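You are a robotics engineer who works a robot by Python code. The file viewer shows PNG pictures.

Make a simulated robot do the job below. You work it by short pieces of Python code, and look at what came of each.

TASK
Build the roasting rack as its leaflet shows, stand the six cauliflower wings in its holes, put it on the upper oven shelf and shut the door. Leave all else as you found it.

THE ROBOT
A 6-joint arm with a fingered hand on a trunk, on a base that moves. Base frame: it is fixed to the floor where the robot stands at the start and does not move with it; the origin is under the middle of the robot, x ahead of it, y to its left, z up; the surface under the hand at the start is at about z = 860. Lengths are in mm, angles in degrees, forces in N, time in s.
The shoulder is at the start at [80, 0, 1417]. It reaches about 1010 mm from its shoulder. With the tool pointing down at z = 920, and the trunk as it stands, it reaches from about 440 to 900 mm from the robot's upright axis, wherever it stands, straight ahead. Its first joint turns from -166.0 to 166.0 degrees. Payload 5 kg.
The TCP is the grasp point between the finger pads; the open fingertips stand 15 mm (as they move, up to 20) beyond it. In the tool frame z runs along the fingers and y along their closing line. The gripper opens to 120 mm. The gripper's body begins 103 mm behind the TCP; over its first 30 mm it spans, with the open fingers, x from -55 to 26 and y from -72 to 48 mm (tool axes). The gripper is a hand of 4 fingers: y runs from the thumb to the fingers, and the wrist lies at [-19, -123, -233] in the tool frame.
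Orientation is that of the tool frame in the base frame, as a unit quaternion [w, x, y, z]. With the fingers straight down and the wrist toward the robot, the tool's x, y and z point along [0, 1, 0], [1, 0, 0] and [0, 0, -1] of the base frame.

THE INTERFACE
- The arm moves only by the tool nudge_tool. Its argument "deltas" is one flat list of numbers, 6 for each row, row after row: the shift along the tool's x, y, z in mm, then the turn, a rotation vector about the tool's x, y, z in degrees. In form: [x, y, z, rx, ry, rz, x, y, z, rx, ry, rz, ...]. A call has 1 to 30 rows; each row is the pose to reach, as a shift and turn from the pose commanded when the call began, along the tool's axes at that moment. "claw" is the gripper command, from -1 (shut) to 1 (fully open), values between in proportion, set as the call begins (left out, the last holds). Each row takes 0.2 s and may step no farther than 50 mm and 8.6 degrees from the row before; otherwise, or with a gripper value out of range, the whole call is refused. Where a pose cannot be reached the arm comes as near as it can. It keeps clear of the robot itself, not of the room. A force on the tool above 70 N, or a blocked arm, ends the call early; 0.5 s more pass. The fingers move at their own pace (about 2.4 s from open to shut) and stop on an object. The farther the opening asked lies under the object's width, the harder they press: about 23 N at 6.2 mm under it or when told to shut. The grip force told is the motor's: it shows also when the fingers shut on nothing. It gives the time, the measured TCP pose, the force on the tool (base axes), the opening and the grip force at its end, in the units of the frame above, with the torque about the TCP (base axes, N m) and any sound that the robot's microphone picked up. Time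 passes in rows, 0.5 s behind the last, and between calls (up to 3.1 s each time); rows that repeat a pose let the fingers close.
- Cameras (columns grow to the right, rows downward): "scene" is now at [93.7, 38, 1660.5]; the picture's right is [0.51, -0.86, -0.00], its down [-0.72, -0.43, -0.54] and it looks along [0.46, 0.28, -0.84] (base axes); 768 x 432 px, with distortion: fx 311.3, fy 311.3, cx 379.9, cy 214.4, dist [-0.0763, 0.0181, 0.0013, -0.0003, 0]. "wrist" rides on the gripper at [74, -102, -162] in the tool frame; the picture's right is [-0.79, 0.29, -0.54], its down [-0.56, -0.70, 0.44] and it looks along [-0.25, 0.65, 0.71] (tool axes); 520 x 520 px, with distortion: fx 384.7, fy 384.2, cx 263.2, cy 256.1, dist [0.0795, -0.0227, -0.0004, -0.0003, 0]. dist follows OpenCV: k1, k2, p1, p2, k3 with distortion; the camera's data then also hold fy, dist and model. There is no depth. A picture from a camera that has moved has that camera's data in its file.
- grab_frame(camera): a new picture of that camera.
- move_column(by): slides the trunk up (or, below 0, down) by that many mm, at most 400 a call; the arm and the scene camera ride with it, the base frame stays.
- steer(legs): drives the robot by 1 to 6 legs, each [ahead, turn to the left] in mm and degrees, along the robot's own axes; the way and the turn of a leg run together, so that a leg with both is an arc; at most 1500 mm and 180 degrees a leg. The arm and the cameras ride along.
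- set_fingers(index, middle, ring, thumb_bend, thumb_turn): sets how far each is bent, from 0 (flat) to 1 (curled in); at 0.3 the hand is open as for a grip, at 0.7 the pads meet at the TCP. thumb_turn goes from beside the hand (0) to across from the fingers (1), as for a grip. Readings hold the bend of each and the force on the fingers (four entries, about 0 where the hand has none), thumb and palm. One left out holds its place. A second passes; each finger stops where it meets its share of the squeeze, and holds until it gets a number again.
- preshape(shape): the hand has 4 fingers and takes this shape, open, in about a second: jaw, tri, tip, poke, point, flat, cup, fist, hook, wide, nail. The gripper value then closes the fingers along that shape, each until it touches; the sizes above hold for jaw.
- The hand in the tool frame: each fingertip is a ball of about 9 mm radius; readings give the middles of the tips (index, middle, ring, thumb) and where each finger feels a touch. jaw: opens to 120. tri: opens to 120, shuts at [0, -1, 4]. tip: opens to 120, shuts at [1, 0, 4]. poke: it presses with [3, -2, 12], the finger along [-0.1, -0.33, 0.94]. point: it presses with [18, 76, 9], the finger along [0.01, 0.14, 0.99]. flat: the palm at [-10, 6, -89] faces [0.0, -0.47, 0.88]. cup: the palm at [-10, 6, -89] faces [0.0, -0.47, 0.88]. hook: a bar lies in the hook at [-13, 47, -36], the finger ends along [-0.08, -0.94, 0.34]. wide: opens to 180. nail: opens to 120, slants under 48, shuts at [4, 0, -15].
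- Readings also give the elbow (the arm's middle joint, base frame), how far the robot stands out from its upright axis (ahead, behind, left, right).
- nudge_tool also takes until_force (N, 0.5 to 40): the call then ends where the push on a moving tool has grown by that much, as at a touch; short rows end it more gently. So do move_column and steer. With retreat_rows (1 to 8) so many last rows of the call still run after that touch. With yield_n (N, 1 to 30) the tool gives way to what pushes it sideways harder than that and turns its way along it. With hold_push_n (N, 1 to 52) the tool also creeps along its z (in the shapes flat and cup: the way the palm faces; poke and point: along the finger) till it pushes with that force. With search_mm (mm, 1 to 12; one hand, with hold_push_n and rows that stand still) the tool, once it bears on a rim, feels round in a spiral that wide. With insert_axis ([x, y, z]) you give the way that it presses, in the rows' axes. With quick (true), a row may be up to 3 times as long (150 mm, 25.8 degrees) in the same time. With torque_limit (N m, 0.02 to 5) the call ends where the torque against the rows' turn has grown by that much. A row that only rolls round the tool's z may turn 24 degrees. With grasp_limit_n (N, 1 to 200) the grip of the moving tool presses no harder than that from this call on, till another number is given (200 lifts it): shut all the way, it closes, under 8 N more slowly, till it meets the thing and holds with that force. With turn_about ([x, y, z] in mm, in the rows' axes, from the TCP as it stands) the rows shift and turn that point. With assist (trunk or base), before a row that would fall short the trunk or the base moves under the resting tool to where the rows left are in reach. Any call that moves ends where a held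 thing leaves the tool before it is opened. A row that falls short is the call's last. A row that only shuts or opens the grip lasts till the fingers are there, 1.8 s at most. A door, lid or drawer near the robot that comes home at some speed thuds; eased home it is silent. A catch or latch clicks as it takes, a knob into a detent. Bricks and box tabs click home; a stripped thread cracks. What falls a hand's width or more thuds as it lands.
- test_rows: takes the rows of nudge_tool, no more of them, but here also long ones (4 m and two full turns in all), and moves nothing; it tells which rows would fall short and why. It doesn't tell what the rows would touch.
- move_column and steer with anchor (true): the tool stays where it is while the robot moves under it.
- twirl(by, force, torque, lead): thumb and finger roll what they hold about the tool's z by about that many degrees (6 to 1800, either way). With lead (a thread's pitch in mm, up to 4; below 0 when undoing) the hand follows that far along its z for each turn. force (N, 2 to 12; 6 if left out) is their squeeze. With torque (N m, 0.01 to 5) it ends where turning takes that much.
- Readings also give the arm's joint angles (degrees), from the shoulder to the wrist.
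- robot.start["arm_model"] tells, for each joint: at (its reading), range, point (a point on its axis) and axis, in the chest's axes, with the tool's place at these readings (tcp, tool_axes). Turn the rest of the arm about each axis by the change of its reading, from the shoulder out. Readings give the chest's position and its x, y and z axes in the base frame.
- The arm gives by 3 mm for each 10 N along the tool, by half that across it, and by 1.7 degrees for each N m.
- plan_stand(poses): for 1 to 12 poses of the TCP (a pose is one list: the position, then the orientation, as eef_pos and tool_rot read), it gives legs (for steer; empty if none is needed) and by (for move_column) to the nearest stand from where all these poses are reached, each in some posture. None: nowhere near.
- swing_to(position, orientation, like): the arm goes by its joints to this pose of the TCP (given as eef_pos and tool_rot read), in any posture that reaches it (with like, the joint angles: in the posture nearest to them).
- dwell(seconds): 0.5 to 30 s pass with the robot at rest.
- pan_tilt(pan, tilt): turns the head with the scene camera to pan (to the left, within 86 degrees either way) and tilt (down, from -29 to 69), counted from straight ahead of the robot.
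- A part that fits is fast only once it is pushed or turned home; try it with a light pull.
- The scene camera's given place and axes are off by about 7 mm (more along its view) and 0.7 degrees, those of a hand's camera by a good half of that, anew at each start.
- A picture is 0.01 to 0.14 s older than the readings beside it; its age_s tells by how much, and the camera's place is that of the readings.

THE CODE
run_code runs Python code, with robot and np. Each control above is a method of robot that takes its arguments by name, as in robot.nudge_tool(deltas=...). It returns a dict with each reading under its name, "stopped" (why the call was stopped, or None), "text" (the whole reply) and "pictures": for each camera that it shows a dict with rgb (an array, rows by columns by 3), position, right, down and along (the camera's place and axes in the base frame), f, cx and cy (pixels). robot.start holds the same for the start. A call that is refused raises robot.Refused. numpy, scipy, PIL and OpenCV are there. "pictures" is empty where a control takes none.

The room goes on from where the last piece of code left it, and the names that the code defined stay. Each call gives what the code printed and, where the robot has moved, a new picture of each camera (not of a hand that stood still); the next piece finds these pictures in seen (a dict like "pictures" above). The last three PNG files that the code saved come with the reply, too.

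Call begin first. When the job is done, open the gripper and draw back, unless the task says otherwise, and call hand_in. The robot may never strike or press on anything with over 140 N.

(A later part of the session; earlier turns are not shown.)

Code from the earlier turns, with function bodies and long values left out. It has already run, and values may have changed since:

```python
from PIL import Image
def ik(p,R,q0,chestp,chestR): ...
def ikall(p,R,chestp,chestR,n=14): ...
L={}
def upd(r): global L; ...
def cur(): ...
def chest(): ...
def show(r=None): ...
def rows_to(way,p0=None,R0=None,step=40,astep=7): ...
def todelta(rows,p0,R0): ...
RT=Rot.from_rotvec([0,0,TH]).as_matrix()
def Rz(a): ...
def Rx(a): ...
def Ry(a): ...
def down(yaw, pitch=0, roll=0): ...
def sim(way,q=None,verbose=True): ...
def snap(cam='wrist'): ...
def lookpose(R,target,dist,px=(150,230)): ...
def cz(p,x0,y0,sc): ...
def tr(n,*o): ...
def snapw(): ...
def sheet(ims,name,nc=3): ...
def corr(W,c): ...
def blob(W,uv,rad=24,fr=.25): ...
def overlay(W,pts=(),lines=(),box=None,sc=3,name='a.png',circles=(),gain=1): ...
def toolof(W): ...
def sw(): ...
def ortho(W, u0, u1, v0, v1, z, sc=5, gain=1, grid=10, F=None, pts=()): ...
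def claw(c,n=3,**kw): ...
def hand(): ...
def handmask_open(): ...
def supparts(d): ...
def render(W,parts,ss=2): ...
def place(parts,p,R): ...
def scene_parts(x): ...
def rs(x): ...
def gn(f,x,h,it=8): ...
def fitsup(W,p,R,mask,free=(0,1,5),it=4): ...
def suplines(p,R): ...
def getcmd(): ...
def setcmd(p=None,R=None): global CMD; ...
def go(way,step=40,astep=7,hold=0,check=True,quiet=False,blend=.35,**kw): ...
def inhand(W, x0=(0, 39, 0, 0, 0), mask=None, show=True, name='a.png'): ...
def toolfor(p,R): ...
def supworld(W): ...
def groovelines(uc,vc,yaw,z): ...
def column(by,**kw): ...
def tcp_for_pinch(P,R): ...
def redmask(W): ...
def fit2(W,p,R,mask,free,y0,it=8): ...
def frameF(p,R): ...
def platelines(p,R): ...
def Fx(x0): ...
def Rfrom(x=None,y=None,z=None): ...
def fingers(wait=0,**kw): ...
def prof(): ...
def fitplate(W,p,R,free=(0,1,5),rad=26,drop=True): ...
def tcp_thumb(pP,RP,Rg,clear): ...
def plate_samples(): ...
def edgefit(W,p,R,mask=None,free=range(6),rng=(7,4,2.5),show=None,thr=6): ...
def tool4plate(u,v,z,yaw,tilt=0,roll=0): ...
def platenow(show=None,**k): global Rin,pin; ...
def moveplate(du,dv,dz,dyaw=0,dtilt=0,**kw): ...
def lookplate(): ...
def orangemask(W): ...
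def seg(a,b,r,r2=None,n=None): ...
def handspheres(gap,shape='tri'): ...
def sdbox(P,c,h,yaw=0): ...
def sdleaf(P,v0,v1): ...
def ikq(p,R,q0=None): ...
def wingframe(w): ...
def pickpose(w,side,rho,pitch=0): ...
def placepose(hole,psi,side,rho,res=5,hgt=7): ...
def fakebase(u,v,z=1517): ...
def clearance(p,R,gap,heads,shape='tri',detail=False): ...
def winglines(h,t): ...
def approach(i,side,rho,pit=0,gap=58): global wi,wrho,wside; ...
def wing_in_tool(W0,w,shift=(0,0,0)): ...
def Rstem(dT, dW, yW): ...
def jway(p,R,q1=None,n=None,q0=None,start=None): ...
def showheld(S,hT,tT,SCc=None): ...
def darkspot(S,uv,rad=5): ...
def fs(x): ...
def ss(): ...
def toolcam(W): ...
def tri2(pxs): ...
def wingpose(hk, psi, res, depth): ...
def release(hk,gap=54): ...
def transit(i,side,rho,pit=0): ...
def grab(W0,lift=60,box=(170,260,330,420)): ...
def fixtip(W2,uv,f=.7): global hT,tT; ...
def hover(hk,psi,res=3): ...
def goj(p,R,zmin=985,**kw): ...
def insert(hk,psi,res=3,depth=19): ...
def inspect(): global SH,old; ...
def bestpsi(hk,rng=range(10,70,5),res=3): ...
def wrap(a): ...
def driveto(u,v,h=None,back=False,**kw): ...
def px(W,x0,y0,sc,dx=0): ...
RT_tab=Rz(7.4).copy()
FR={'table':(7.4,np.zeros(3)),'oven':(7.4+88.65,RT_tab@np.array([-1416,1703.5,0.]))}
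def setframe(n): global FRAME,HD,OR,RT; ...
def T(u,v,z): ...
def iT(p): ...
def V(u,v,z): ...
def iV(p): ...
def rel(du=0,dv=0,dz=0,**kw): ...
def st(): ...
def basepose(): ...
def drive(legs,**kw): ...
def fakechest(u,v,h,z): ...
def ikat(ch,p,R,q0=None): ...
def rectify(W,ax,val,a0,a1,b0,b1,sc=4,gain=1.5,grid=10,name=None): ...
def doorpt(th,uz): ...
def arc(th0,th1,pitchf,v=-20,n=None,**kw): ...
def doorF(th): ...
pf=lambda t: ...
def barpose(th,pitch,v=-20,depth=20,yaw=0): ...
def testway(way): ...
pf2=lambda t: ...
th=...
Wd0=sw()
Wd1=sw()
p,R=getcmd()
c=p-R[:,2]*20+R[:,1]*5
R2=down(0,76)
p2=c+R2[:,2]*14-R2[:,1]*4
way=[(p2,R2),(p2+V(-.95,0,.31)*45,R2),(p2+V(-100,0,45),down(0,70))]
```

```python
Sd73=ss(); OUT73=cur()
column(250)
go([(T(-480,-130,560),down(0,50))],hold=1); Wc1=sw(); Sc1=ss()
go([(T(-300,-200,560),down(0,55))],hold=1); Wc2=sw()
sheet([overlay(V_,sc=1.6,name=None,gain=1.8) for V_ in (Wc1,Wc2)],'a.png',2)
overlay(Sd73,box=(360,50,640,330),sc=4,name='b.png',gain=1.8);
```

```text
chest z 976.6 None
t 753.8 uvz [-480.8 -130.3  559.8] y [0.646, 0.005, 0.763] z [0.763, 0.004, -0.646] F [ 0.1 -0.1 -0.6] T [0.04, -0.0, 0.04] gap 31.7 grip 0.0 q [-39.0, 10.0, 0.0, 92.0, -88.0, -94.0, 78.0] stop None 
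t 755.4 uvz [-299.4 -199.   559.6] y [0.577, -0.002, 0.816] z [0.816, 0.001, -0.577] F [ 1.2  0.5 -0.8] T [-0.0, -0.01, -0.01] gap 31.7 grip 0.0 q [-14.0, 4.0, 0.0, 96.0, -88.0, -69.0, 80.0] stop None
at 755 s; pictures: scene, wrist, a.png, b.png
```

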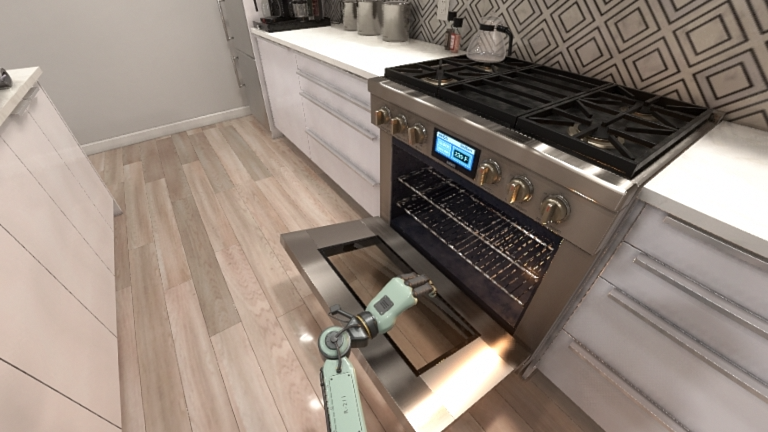

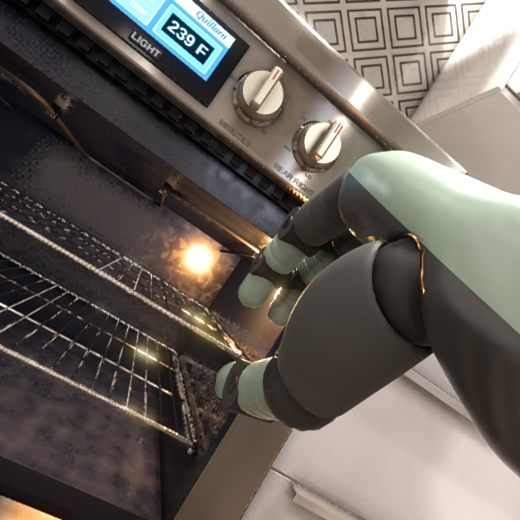

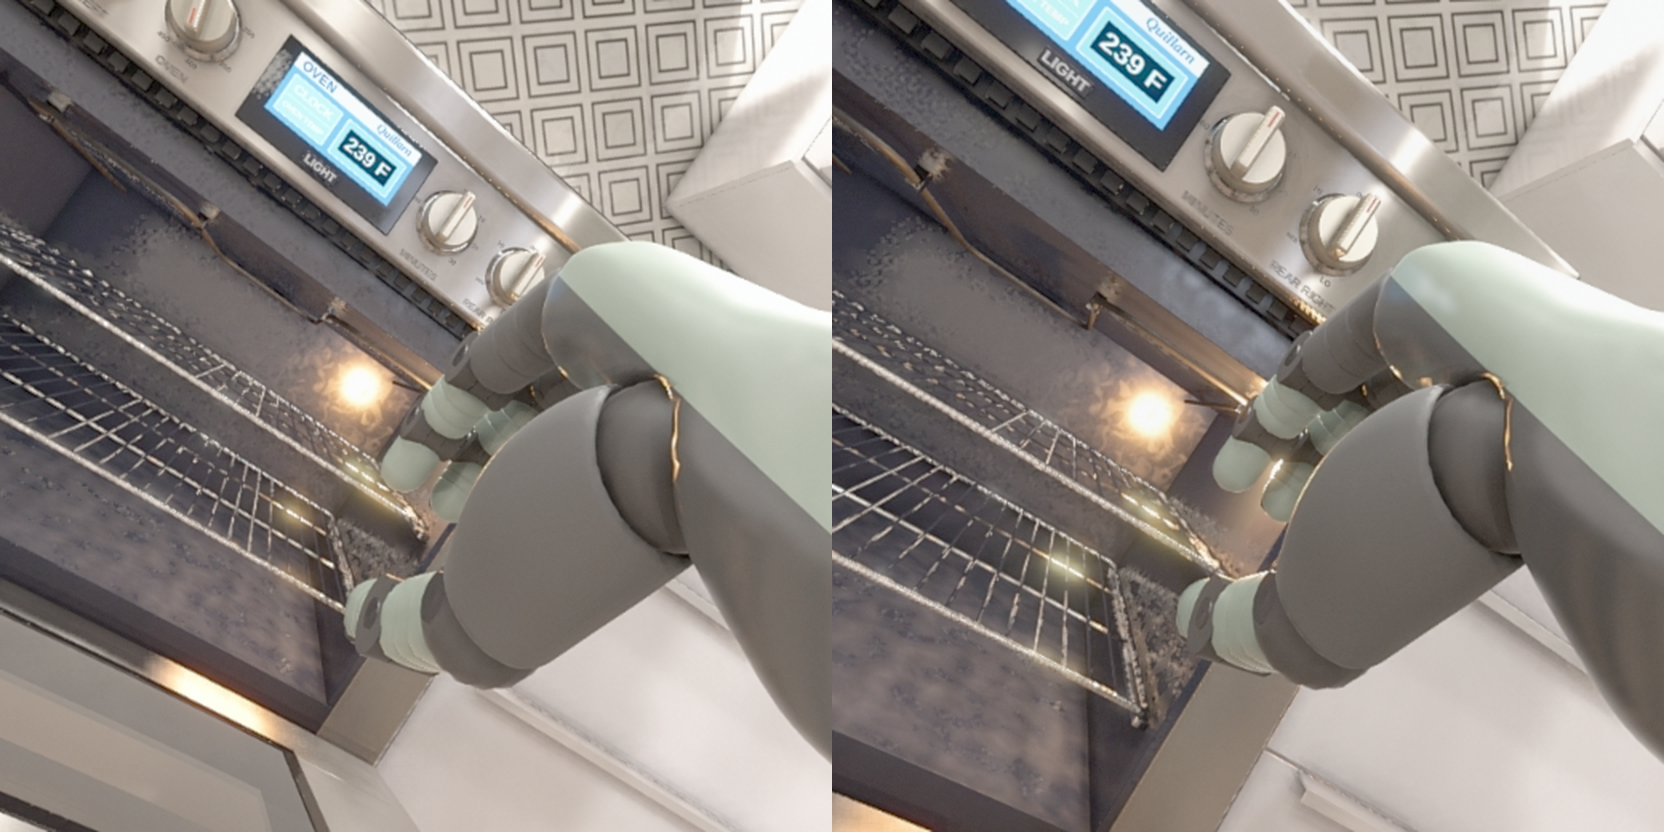

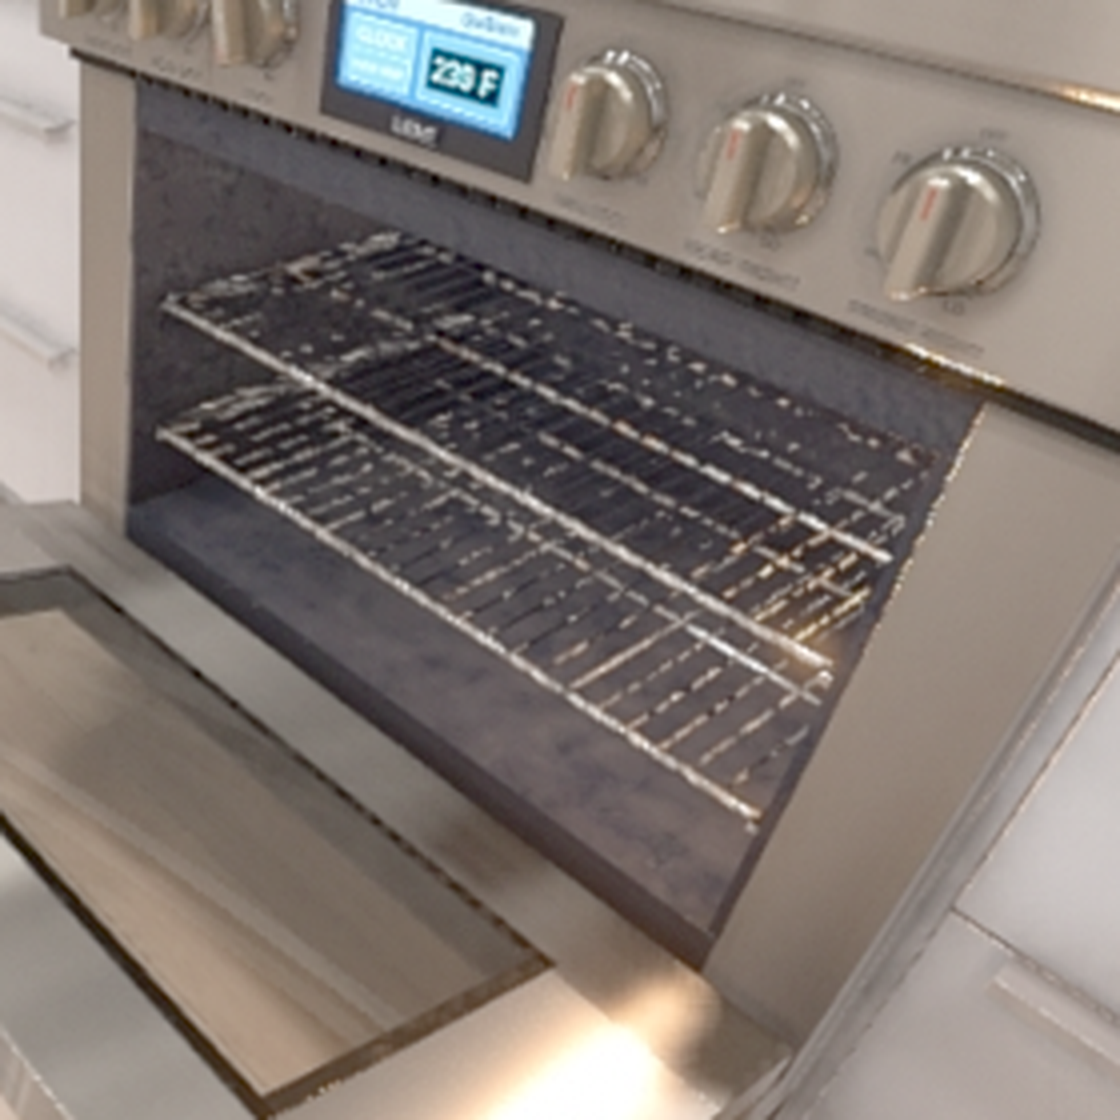

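```python
A=px(Wc1,0,0,1.6);B=px(Wc2,0,0,1.6,832);C=px(Sd73,360,50,4)
tr('bracket1 foot',A(205,229),B(920,187))
tr('bracket1 top',A(208,213),B(934,163))
tr('bracket2 foot',A(325,320),B(1091,326))
tr('bracket2 top',A(338,303),B(1106,287))
tr('lamp',A(361,388),B(1150,412))
tr('upper shelf R',A(418,520),C(833,667))
tr('lower shelf R',B(1140,708),C(755,818))
tr('lower shelf back R',A(330,516),B(1112,563))
a=rectify(Wc1,'u',45,250,-450,200,800,sc=1.15,grid=50,gain=2)
b=rectify(Sd73,'u',45,450,-450,200,800,sc=1.15,grid=50,gain=2)
Image.fromarray(np.hstack([a,b])).save('a.png')
rectify(Wc2,'u',45,100,-400,450,760,sc=2.6,grid=20,gain=2,name='b.png')
rectify(Sd73,'z',497,420,-420,0,620,sc=1.5,grid=50,gain=2,name='c.png')
print(iT(Wc1['position']),iT(Wc2['position']),iT(Sd73['position']))
```

```text
bracket1 foot [203.1  98.8 651.7] [0.4, 0.6]
bracket1 top [213.5 107.1 676.4] [1.9, 2.6]
bracket2 foot [450.5 -99.4 660. ] [1.7, 2.1]
bracket2 top [219.5 -94.  680.1] [0.2, 0.3]
lamp [ 963.6 -299.5  610.3] [0.6, 0.7]
upper shelf R [  87.8 -337.6  494. ] [3.4, 2.6]
lower shelf R [  71.  -343.4  357.5] [1.3, 0.6]
lower shelf back R [ 820.1 -397.9  303.6] [0.1, 0.2]
[-677.6  -61.   588.5] [-497.8 -128.4  571.6] [-681.6 -550.   999.7]
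at 755 s; pictures: a.png, b.png, c.png
```

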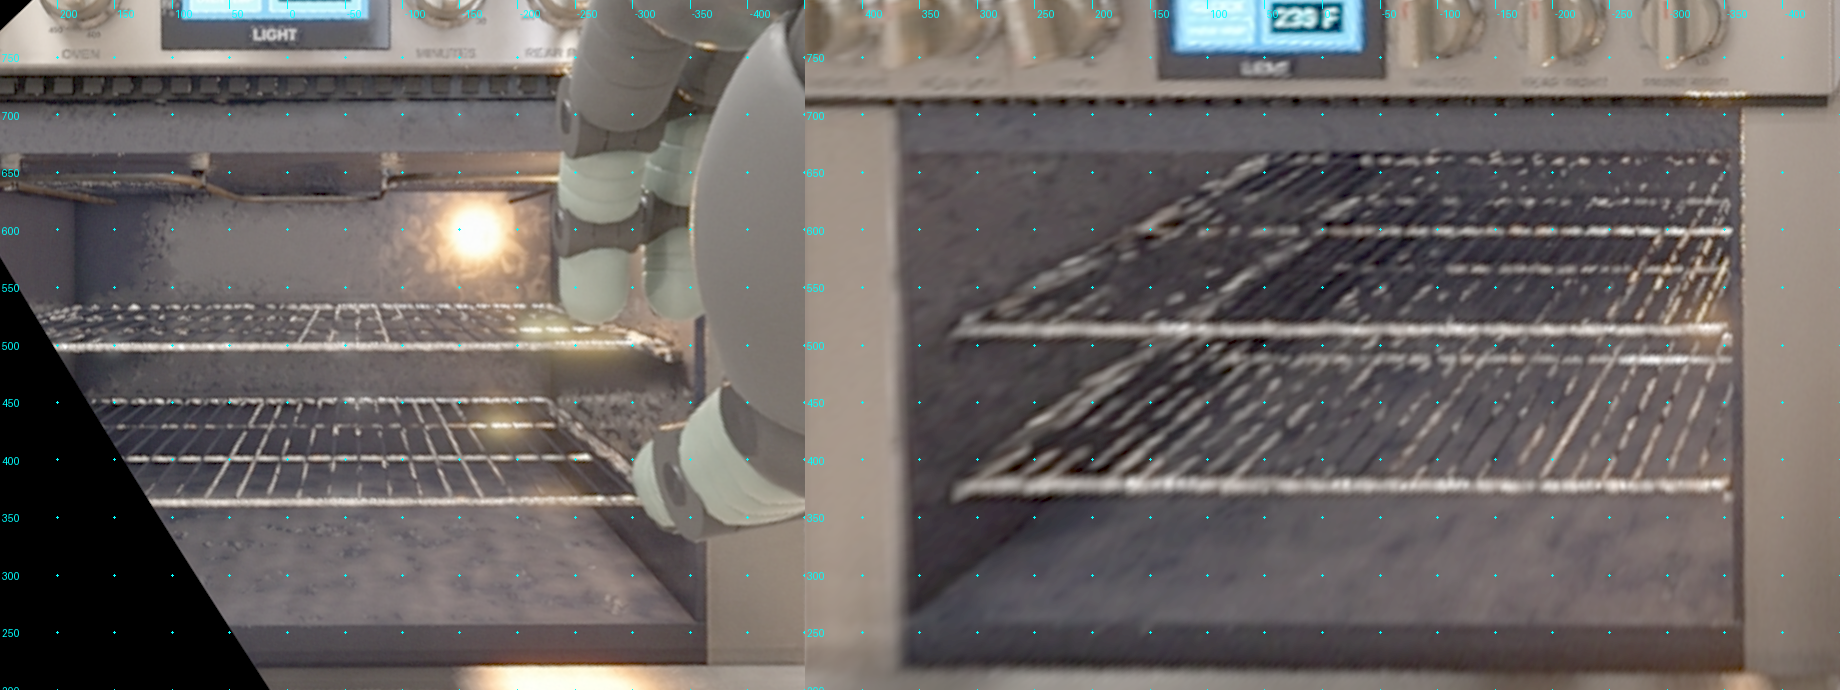

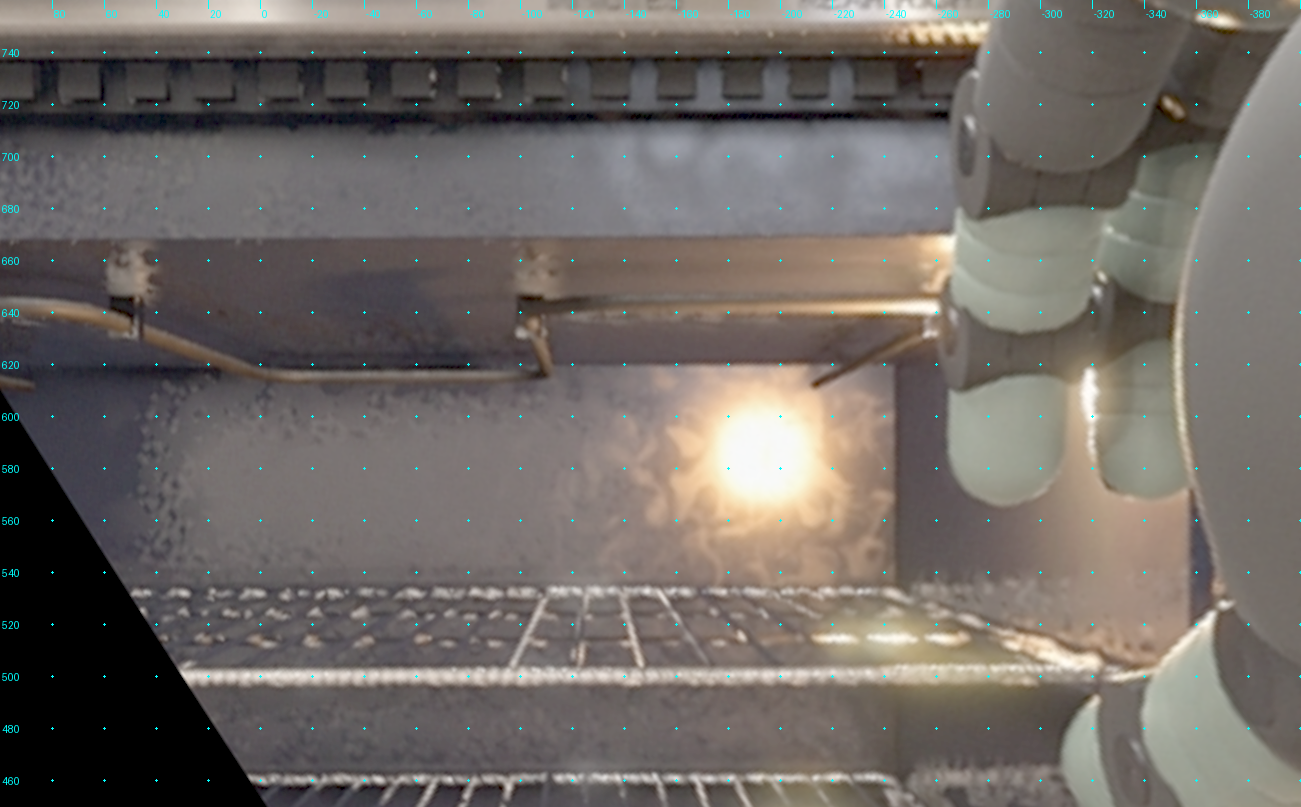

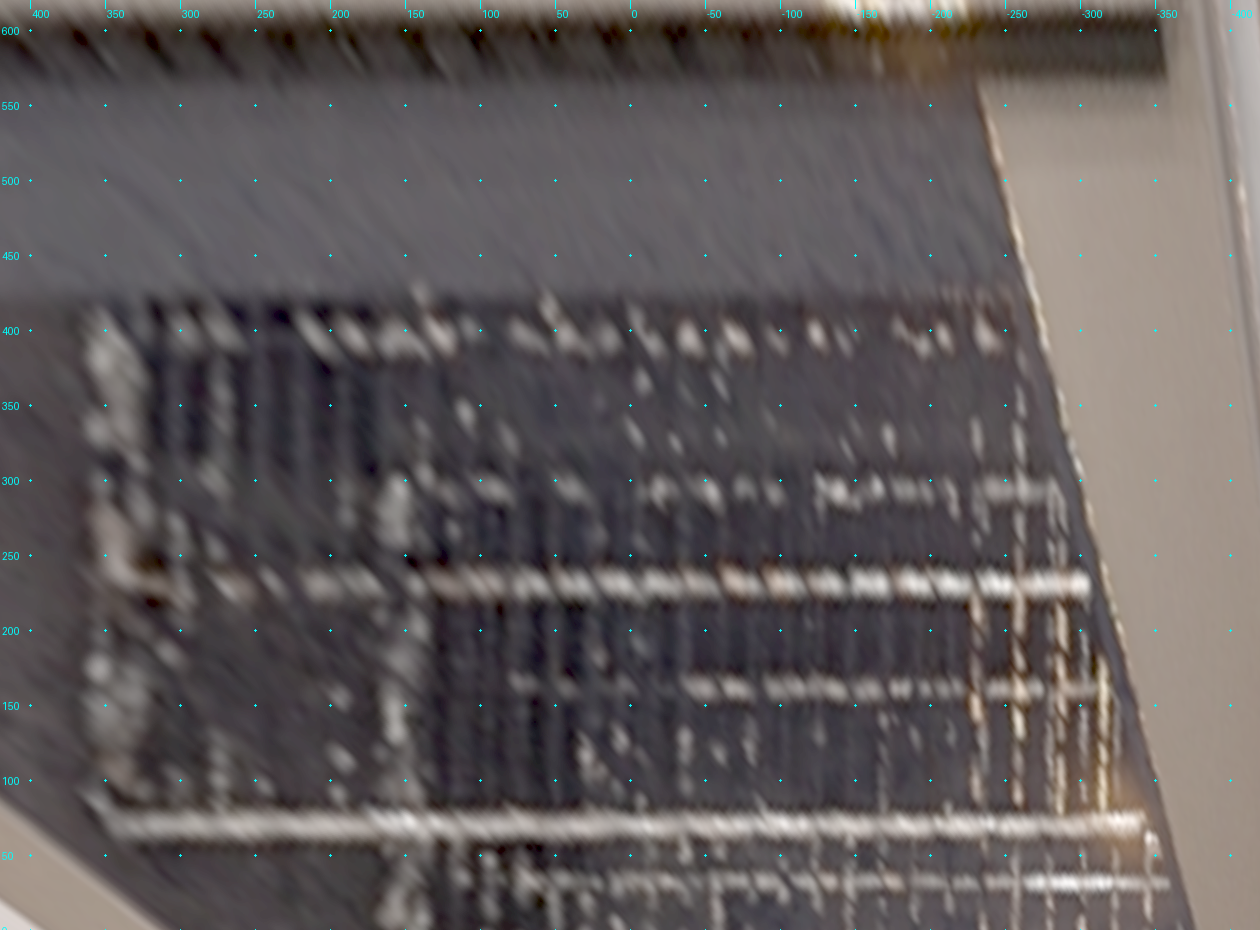

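```python
OVSTAND=basepose()
b,h=basepose(); d=np.array([np.cos(np.radians(h)),np.sin(np.radians(h))])
R=down(h,25); p=T(*(b+d*560),570); print(ikq(p,R))
goj(p,R,zmin=560)
column(400); column(80); st(); print(L['stands out'])
setframe('table'); print(basepose())
upd(robot.pan_tilt(pan=-10,tilt=45))
drive([[0,-150]])
```

```text
[  4.2  -9.5   0.  134.    4.1 -62.6  -3.8]
t 757.6 uvz [-429.5 -206.9  569.1] y [0.52, 0.738, 0.43] z [0.247, 0.352, -0.903] F [ 0.3  0.3 -0.5] T [-0.0, -0.01, 0.02] gap 31.7 grip 0.1 q [4.0, -10.0, 0.0, 134.0, 4.0, -62.0, -4.0] stop None 
chest z 1377.4 None
chest z 1457.9 None
t 764.6 uvz [-429.4 -206.2 1049.5] y [0.524, 0.736, 0.428] z [0.247, 0.349, -0.904] F [-0.4 -0.6  0.6] T [0.01, -0.05, 0.01] gap 31.7 grip 0.1 q [4.0, -10.0, 0.0, 134.0, 4.0, -62.0, -4.0] stop None 
[614.0, 296.0, 338.0, 338.0]
(array([-770.4,  934.1]), 143.39999999999998)
base uv [-766.2  931.6] head -6.1 None
at 773 s; pictures: scene, wrist
```

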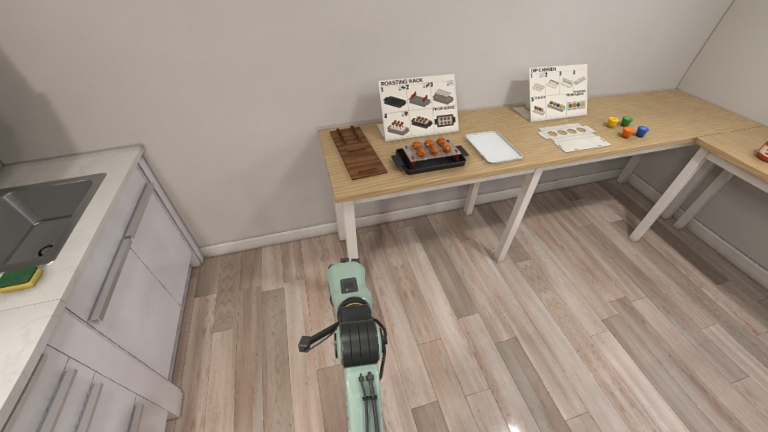

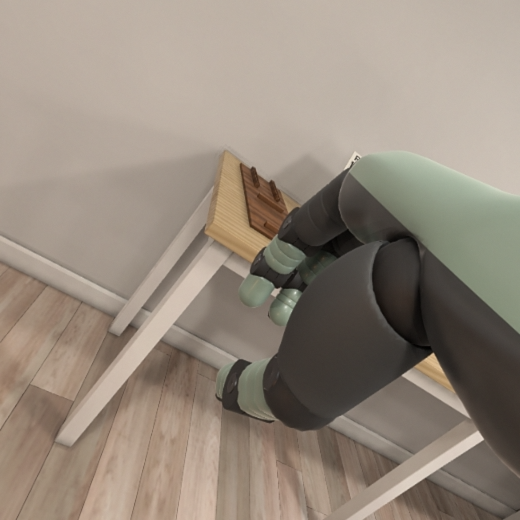

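```python
drive([[400,0]])
driveto(-360,300,h=-1.35)
upd(robot.pan_tilt(pan=0,tilt=48)); st(); print(L['stands out'])
```

```text
base uv [-376.   888.7] head -6.6 None 
base uv [-377.3  890.9] head -88.3 None 
base uv [-356.6  296.2] head -88.7 None 
base uv [-360.3  294.9] head -1.1 None 
t 790.4 uvz [ 202.7  284.3 1048.7] y [0.903, -0.023, 0.428] z [0.428, -0.008, -0.904] F [-0.   0.4 -0.7] T [0.01, 0.03, -0.03] gap 31.7 grip 0.0 q [4.0, -10.0, 0.0, 134.0, 4.0, -62.0, -4.0] stop None 
[614.0, 296.0, 338.0, 338.0]
at 790 s; pictures: scene, wrist
```

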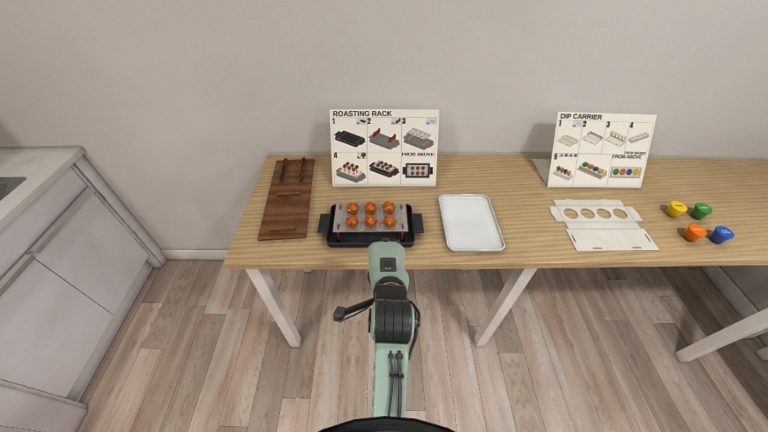

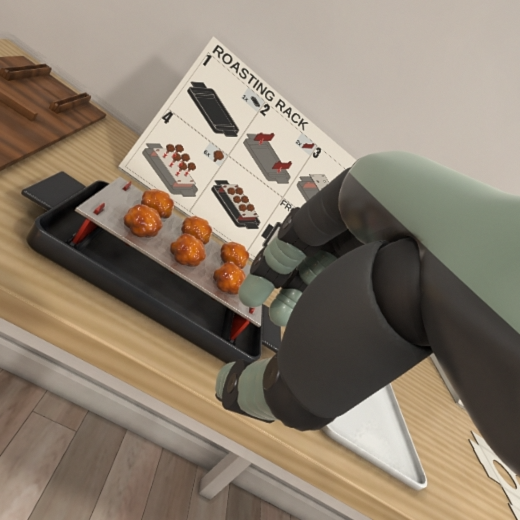

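```python
We0=sw()
R=down(-1.35,-12); p=lookpose(R,T(400,310,870),340,(150,230)); print(iT(p),ikq(p,R))
goj(p,R,zmin=1000); We1=sw(); print(iT(We1['position']))
a=rectify(We1,'z',888.5,500,180,390,450,sc=4.5,grid=10,gain=2)
b=rectify(We1,'z',860,500,180,320,380,sc=4.5,grid=10,gain=1)
c=rectify(We0,'z',888.5,500,180,390,450,sc=4.5,grid=10,gain=2)
d=rectify(We0,'z',860,500,180,320,380,sc=4.5,grid=10,gain=1)
Image.fromarray(np.vstack([a,b,c,d])).save('a.png')
```

```text
[ 325.   232.4 1001.4] [  7.4  28.2   0.   92.3   3.1 -95.7  -6.4]
t 792.2 uvz [ 324.3  232.2 1003.1] y [0.977, -0.021, -0.213] z [-0.213, 0.001, -0.977] F [0.9 0.1 0.8] T [0.03, -0.0, 0.0] gap 31.7 grip 0.2 q [7.0, 28.0, 0.0, 92.0, 3.0, -96.0, -6.0] stop None 
[ 259.2  305.  1191.7]
at 792 s; pictures: scene, wrist, a.png
```

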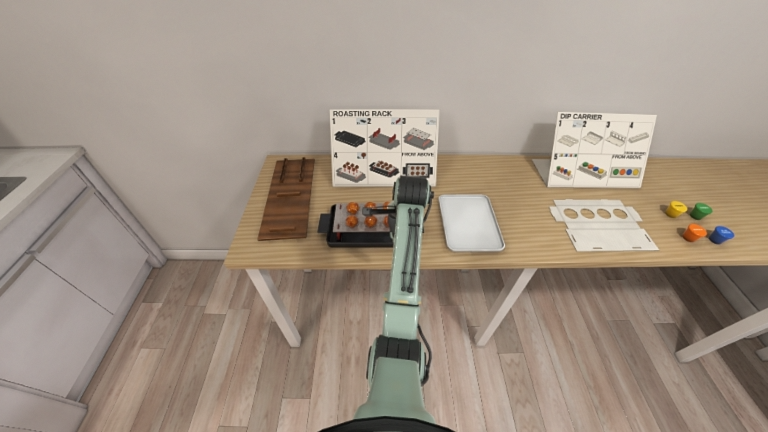

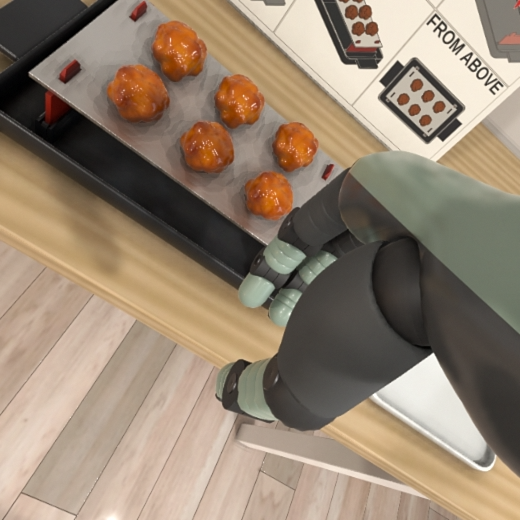

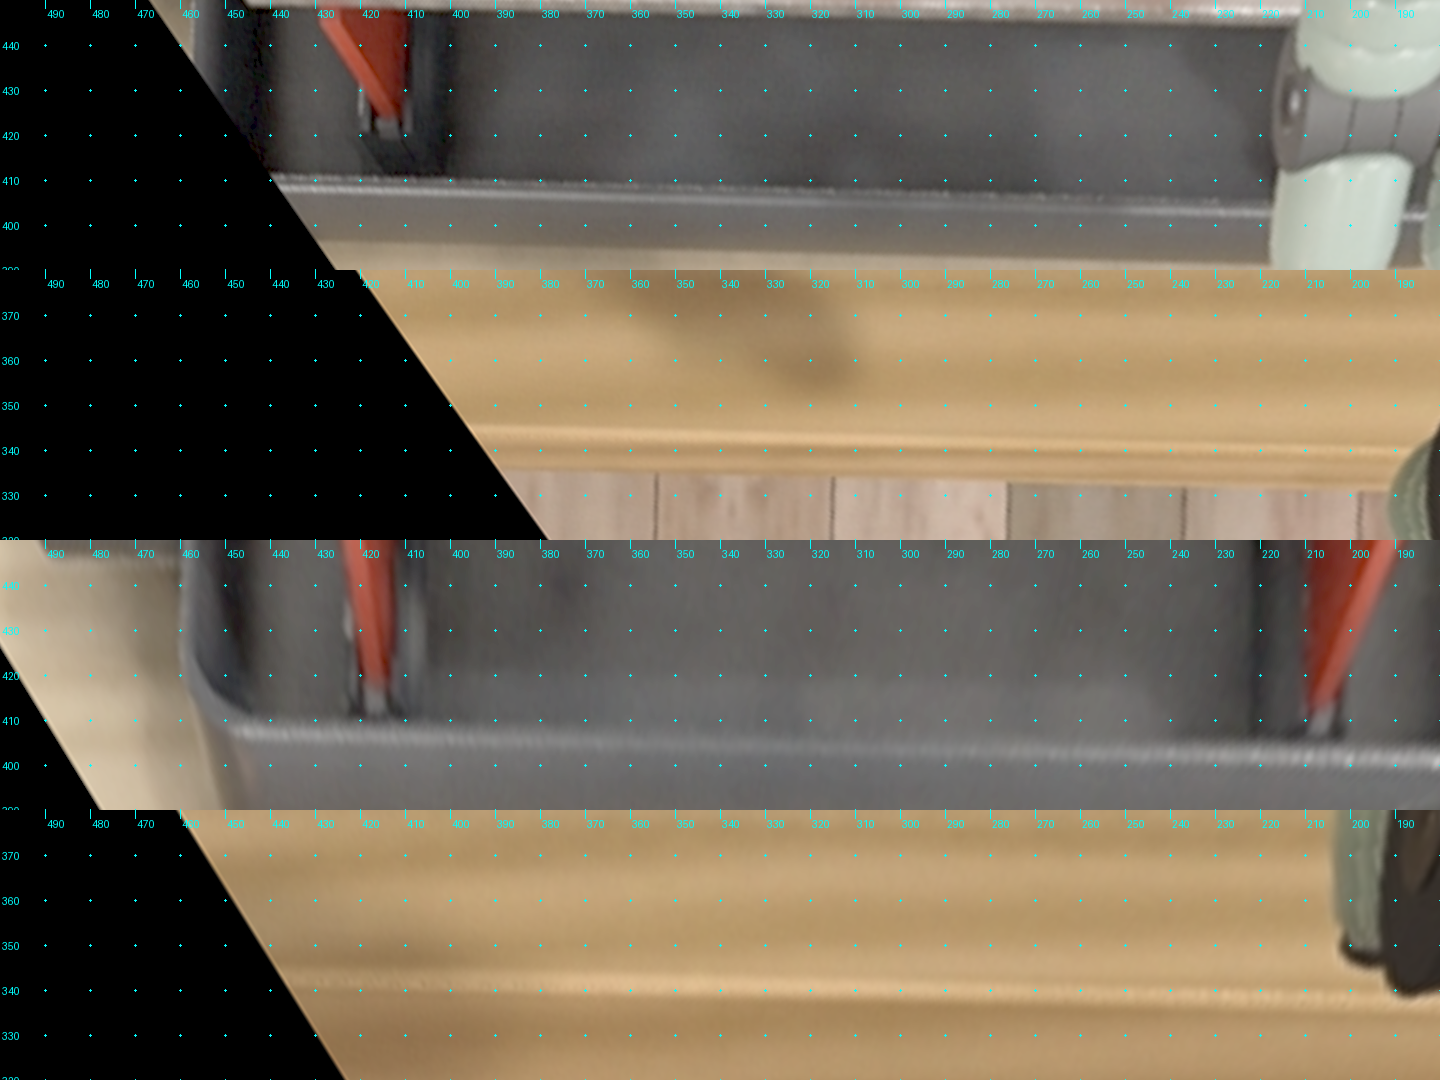

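```python
FR['edge']=(7.4-1.35,RT_tab@np.array([341.5,312.6,0.]))
setframe('edge')
goj(T(-100,-50,1060),down(0,15),zmin=1000)
PF=np.array([0,.88,.47]);PF/=np.linalg.norm(PF);PN=np.array([0,-PF[2],PF[1]]);P0=np.array([0,6,-89.])
def pal(t): t=np.array(t,float)-P0;return np.array([t[...,0],t@PF,t@PN]).T
def hp(lbl=''):
    print(lbl,'bend',L['bend'],'ff',L['finger forces'],'xfn',np.round(pal(L['fingertips'])).astype(int).tolist(),'touch',[None if t is None else np.round(pal(t)).astype(int).tolist() for t in L.get('touch',[])] or '')
for sh in ('flat','cup'):
    upd(robot.preshape(shape=sh)); upd(robot.dwell(seconds=1.5)); hp(sh+' open')
    for c in (0.5,0,-.5,-1):
        claw(c,8,grasp_limit_n=200); hp(f'{sh} {c}')
    claw(1,10)
```

```text
t 793.5 uvz [-100.8  -49.5 1061.7] y [0.964, -0.001, 0.267] z [0.267, -0.003, -0.964] F [ 0.1 -0.3  0.1] T [-0.02, -0.01, 0.01] gap 31.7 grip 0.0 q [6.0, 4.0, 0.0, 129.0, 5.0, -80.0, -5.0] stop None 
flat open bend [0.0, 0.0, 0.0, 0.71, 0.0] ff [0.0, 0.0, 0.1, 0.1, 0.0, 0.1] xfn [[14, 124, 2], [-14, 137, 1], [-42, 125, 1], [49, 69, 1]] touch 
flat 0.5 bend [0.0, 0.0, 0.0, 0.71, 0.0] ff [0.0, 0.0, 0.0, 0.0, 0.1, 0.0] xfn [[14, 124, 2], [-14, 137, 1], [-42, 125, 1], [49, 69, 1]] touch 
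flat 0 bend [0.0, 0.0, 0.0, 0.71, 0.0] ff [0.0, 0.0, 0.0, 0.0, 0.1, 0.1] xfn [[14, 124, 2], [-14, 137, 1], [-42, 125, 1], [49, 69, 1]] touch 
flat -0.5 bend [0.0, 0.0, 0.0, 0.71, 0.0] ff [0.1, 0.1, 0.0, 0.0, 0.0, 0.1] xfn [[14, 124, 2], [-14, 137, 1], [-42, 125, 1], [49, 69, 1]] touch 
flat -1 bend [0.0, 0.0, 0.0, 0.71, 0.0] ff [0.0, 0.0, 0.0, 0.0, 0.1, 0.1] xfn [[14, 124, 2], [-14, 137, 1], [-42, 125, 1], [49, 69, 1]] touch 
cup open bend [0.0, 0.0, 0.0, 0.77, 0.24] ff [0.0, 0.1, 0.0, 0.0, 0.0, 0.0] xfn [[23, 125, -5], [-12, 139, -7], [-48, 126, -3], [65, 59, 22]] touch 
cup 0.5 bend [0.04, 0.03, 0.04, 0.76, 0.24] ff [0.0, 0.0, 0.1, 0.0, 0.0, 0.1] xfn [[23, 121, 12], [-12, 136, 8], [-46, 122, 14], [65, 59, 22]] touch 
cup 0 bend [0.09, 0.08, 0.11, 0.79, 0.24] ff [0.0, 0.0, 0.0, 0.0, 0.1, 0.0] xfn [[22, 118, 22], [-12, 131, 21], [-46, 119, 26], [65, 59, 22]] touch 
cup -0.5 bend [0.21, 0.17, 0.19, 0.34, 0.24] ff [0.0, 0.0, 0.0, 0.1, 0.0, 0.1] xfn [[20, 110, 34], [-12, 122, 37], [-44, 111, 36], [65, 59, 22]] touch 
cup -1 bend [0.71, 0.68, 0.71, 0.79, 0.16] ff [0.1, 0.0, 0.1, 0.1, 0.1, 0.1] xfn [[10, 47, 70], [-13, 52, 75], [-36, 44, 72], [58, 62, 18]] touch
at 842 s; pictures: scene, wrist
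```

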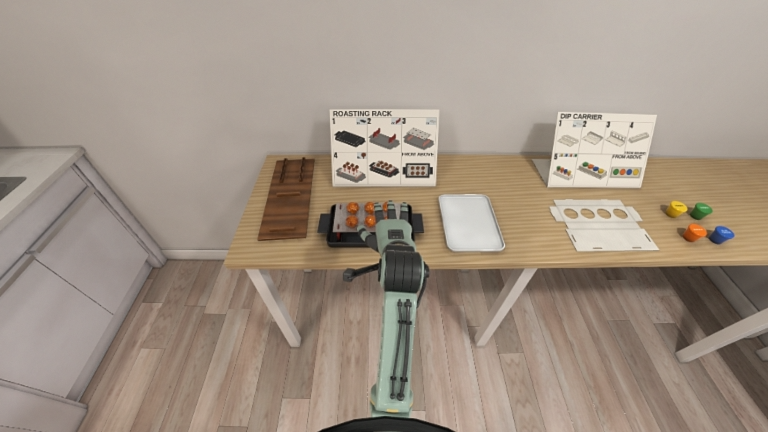

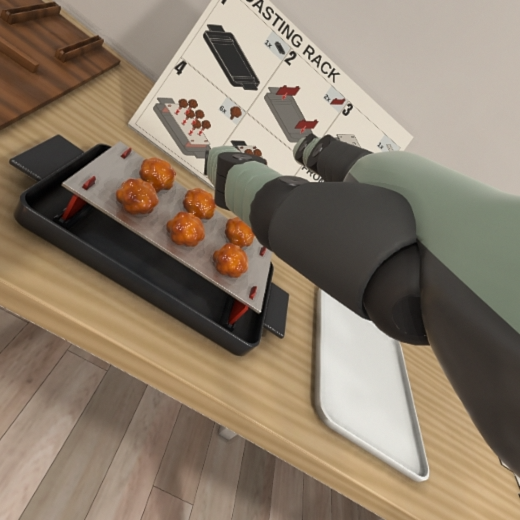

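```python
fingers(wait=2,index=0,middle=0,ring=0,thumb_bend=.7,thumb_turn=.5); hp('b.7 t.5')
TH={}
for tt,bs in ((.5,(.85,1.)),(.75,(1.,.85,.7)),(1.,(.7,.85,1.)),(.3,(1.,.85,.7,.5))):
    for b in bs:
        fingers(wait=2,thumb_bend=b,thumb_turn=tt); TH[b,tt]=pal(L['fingertips'])[3]; print(b,tt,L['bend'][3:],np.round(TH[b,tt]),L['finger forces'])
```

```text
b.7 t.5 bend [0.0, 0.0, 0.0, 0.77, 0.29] ff [0.0, 0.0, 0.1, 0.0, 0.1, 0.1] xfn [[15, 124, 1], [-14, 138, 1], [-42, 127, 0], [88, 14, 66]] touch 
0.85 0.5 [0.91, 0.31] [74. 37. 47.] [0.1, 0.1, 0.1, 0.1, 0.0, 0.0]
1.0 0.5 [1.0, 0.05] [44. 51.  6.] [0.2, 0.0, 0.0, 0.0, 0.0, 0.1]
1.0 0.75 [0.98, 0.04] [50. 54.  6.] [0.0, 0.1, 0.0, 0.0, 0.0, 0.1]
0.85 0.75 [0.9, 0.32] [61. 45. 37.] [0.1, 0.1, 0.0, 0.1, 0.0, 0.1]
0.7 0.75 [0.33, 0.4] [84. 10. 74.] [0.0, 0.0, 0.1, 0.1, 0.0, 0.1]
0.7 1.0 [0.34, 0.59] [54. 14. 91.] [0.0, 0.1, 0.0, 0.1, 0.0, 0.0]
0.85 1.0 [0.87, 0.44] [54. 38. 66.] [0.0, 0.0, 0.0, 0.0, 0.1, 0.0]
1.0 1.0 [1.0, 0.04] [44. 51.  9.] [0.0, 0.0, 0.0, 0.0, 0.1, 0.1]
1.0 0.3 [1.0, 0.04] [51. 54.  8.] [0.0, 0.0, 0.0, 0.0, 0.0, 0.0]
0.85 0.3 [0.89, 0.28] [67. 44. 31.] [0.1, 0.1, 0.0, 0.0, 0.1, 0.0]
0.7 0.3 [0.76, 0.28] [85. 24. 46.] [0.0, 0.1, 0.0, 0.1, 0.0, 0.0]
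0.5 0.3 [0.37, 0.28] [99. -6. 55.] [0.0, 0.0, 0.1, 0.0, 0.0, 0.0]
at 885 s; pictures: scene, wrist
```

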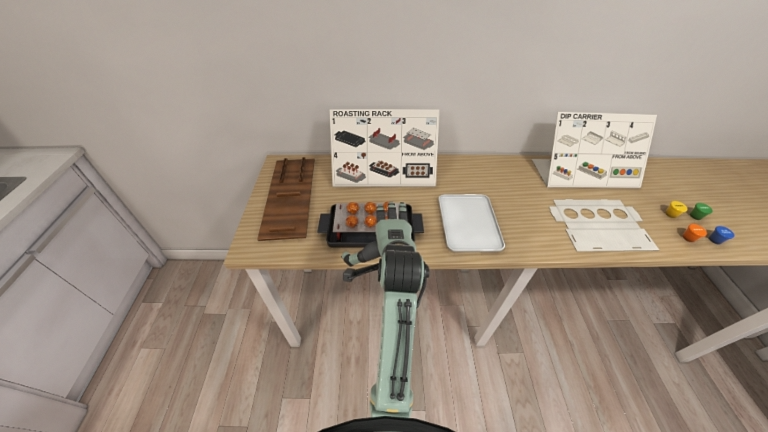

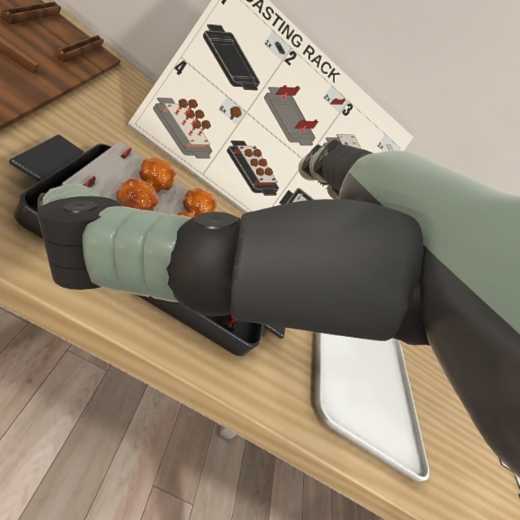

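```python
upd(robot.preshape(shape='jaw')); claw(1,10); upd(robot.dwell(seconds=1)); hand(); setcmd()
ft=np.array(L['fingertips']); R=down(0,25)
print(np.round((ft@R.T)@RT,1))
def tippose(u,v,z,R,t): return T(u,v,z)-R@t,R
tm=ft[1].copy()
way=[tippose(60,0,980,R,tm),tippose(68,0,932,R,tm)]
go(way,hold=1); W=sw()
p,Rm=W['tp'],W['tR']
print([iT(p+Rm@t) for t in ft])
overlay(W,lines=[[T(66.5,-140,888.5),T(66.5,140,888.5)],[T(90,-125,918.4),T(90,125,918.4)],[T(0,-140,860),T(0,140,860)]],sc=2,gain=1.5);
```

```text
gap 112.6 grip 0.0 bend [0.31, 0.3, 0.3, 0.34, 0.97] ff [0.0, 0.1, 0.0, 0.0, 0.0, 0.0] tips [[8.1, 68.1, 4.8], [-13.8, 69.0, 5.9], [-34.8, 70.1, 1.6], [-0.9, -69.8, 1.9]] {}
[[ 63.7   8.1  24.4]
 [ 65.  -13.8  23.8]
 [ 64.2 -34.8  28.2]
 [-62.5  -0.9 -31.2]]
t 891.1 uvz [  4.9  15.7 907.7] y [0.908, 0.003, 0.419] z [0.419, 0.002, -0.908] F [-0.2  1.1  0.2] T [0.01, 0.02, 0.01] gap 112.6 grip 0.1 q [-3.0, 5.0, 0.0, 94.0, -5.0, -37.0, 5.0] stop None 
[array([ 67.5,  23.1, 933.3]), array([ 68.9,   1.2, 932.6]), array([ 68.2, -19.8, 937. ]), array([-58.7,  13.5, 877.8])]
at 892 s; pictures: scene, wrist, a.png
```

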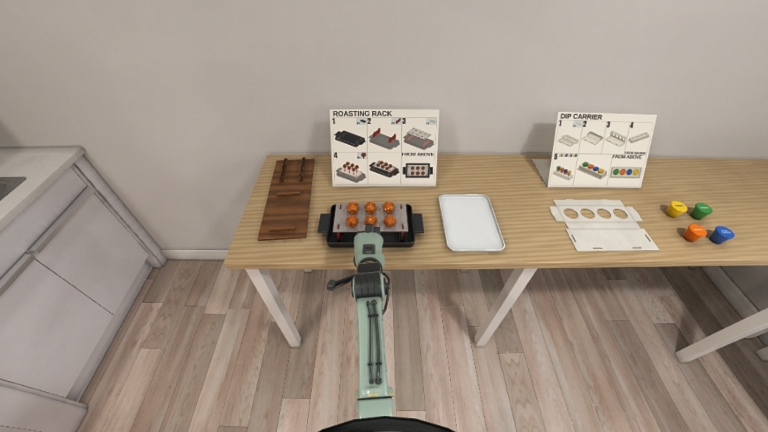

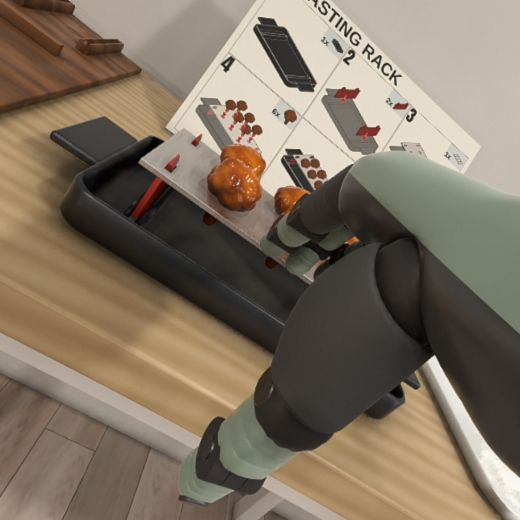

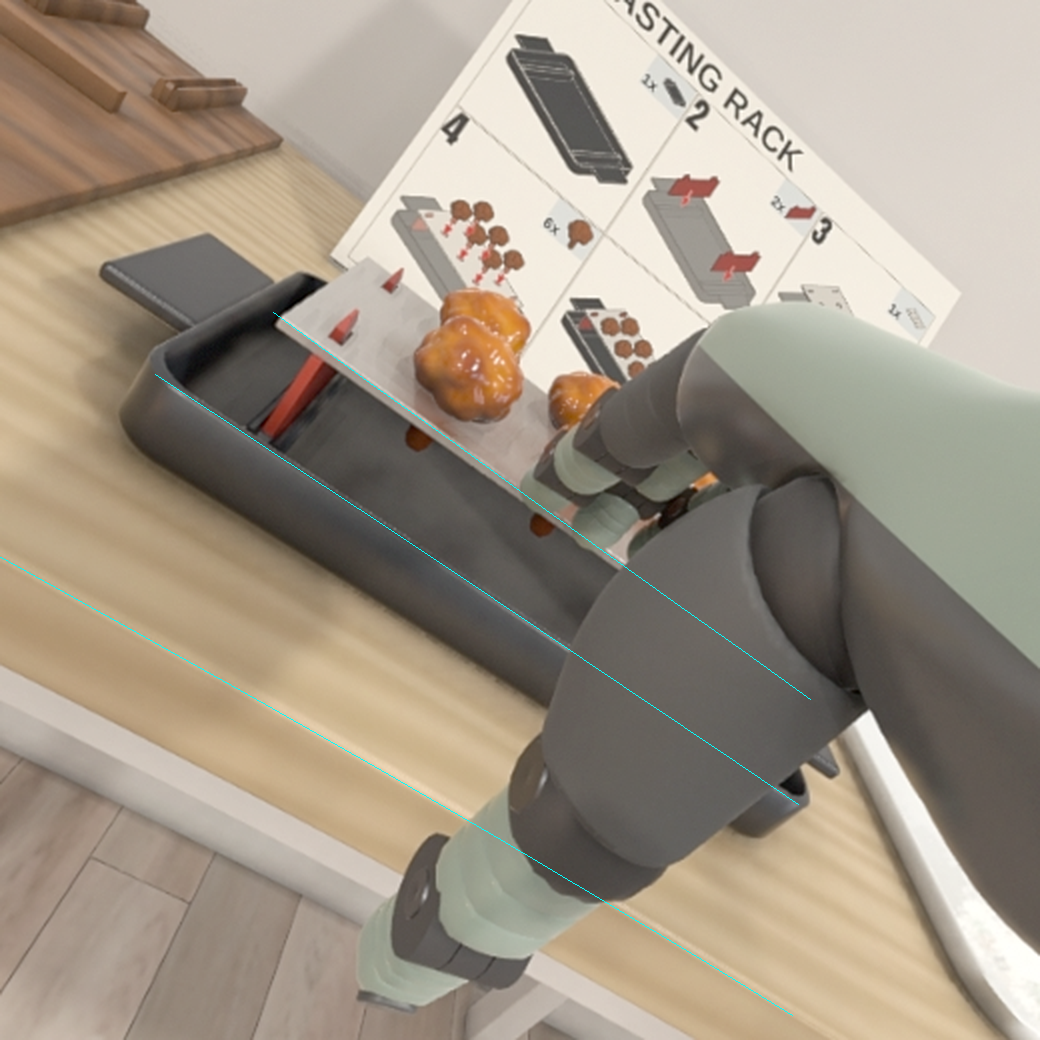

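```python
R=down(0,25)
print(testway([tippose(77.5,0,902,R,tm),tippose(77.5,0,879,R,tm),tippose(-60,0,879,R,tm)]).split('\n')[0])
go([tippose(70,0,916,R,tm),tippose(77.5,0,901,R,tm),tippose(77.5,0,879,R,tm)],step=5,until_force=2.5,hold=1); hand()
if not L['stopped']:
    for u in (72,66,56,36):
        go([tippose(u,0,879,R,tm)],step=4,until_force=12,hold=2); hand()
        if L['stopped']: break
```

```text
every row is in reach
t 897.4 uvz [ 14.6  13.2 860. ] y [0.905, 0.001, 0.426] z [0.426, 0.003, -0.905] F [ 3.6 -0.2  1.2] T [0.02, 0.06, -0.02] gap 112.1 grip 0.1 q [-3.0, 6.0, 0.0, 84.0, -6.0, -28.0, 7.0] stop stopped in row 14: the force on the tool changed by as much as was asked; the commanded pose now lies on the row's line, as far along as the tool got {'touch': [[8.8, 60.3, -3.8], None, None, None], 'stopped in row 14': "the force on the tool changed by as much as was asked; the commanded pose now lies on the row's line, as far along as the tool got"}
gap 112.1 grip 0.1 bend [0.3, 0.3, 0.3, 0.34, 0.97] ff [2.5, 0.1, 0.0, 0.0, 0.1, 0.0] tips [[7.8, 69.4, 4.1], [-13.8, 69.0, 5.9], [-34.4, 68.3, 0.4], [-0.9, -69.8, 1.9]] {'touch': [[8.8, 60.3, -3.8], None, None, None]}
at 898 s; pictures: scene, wrist
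```

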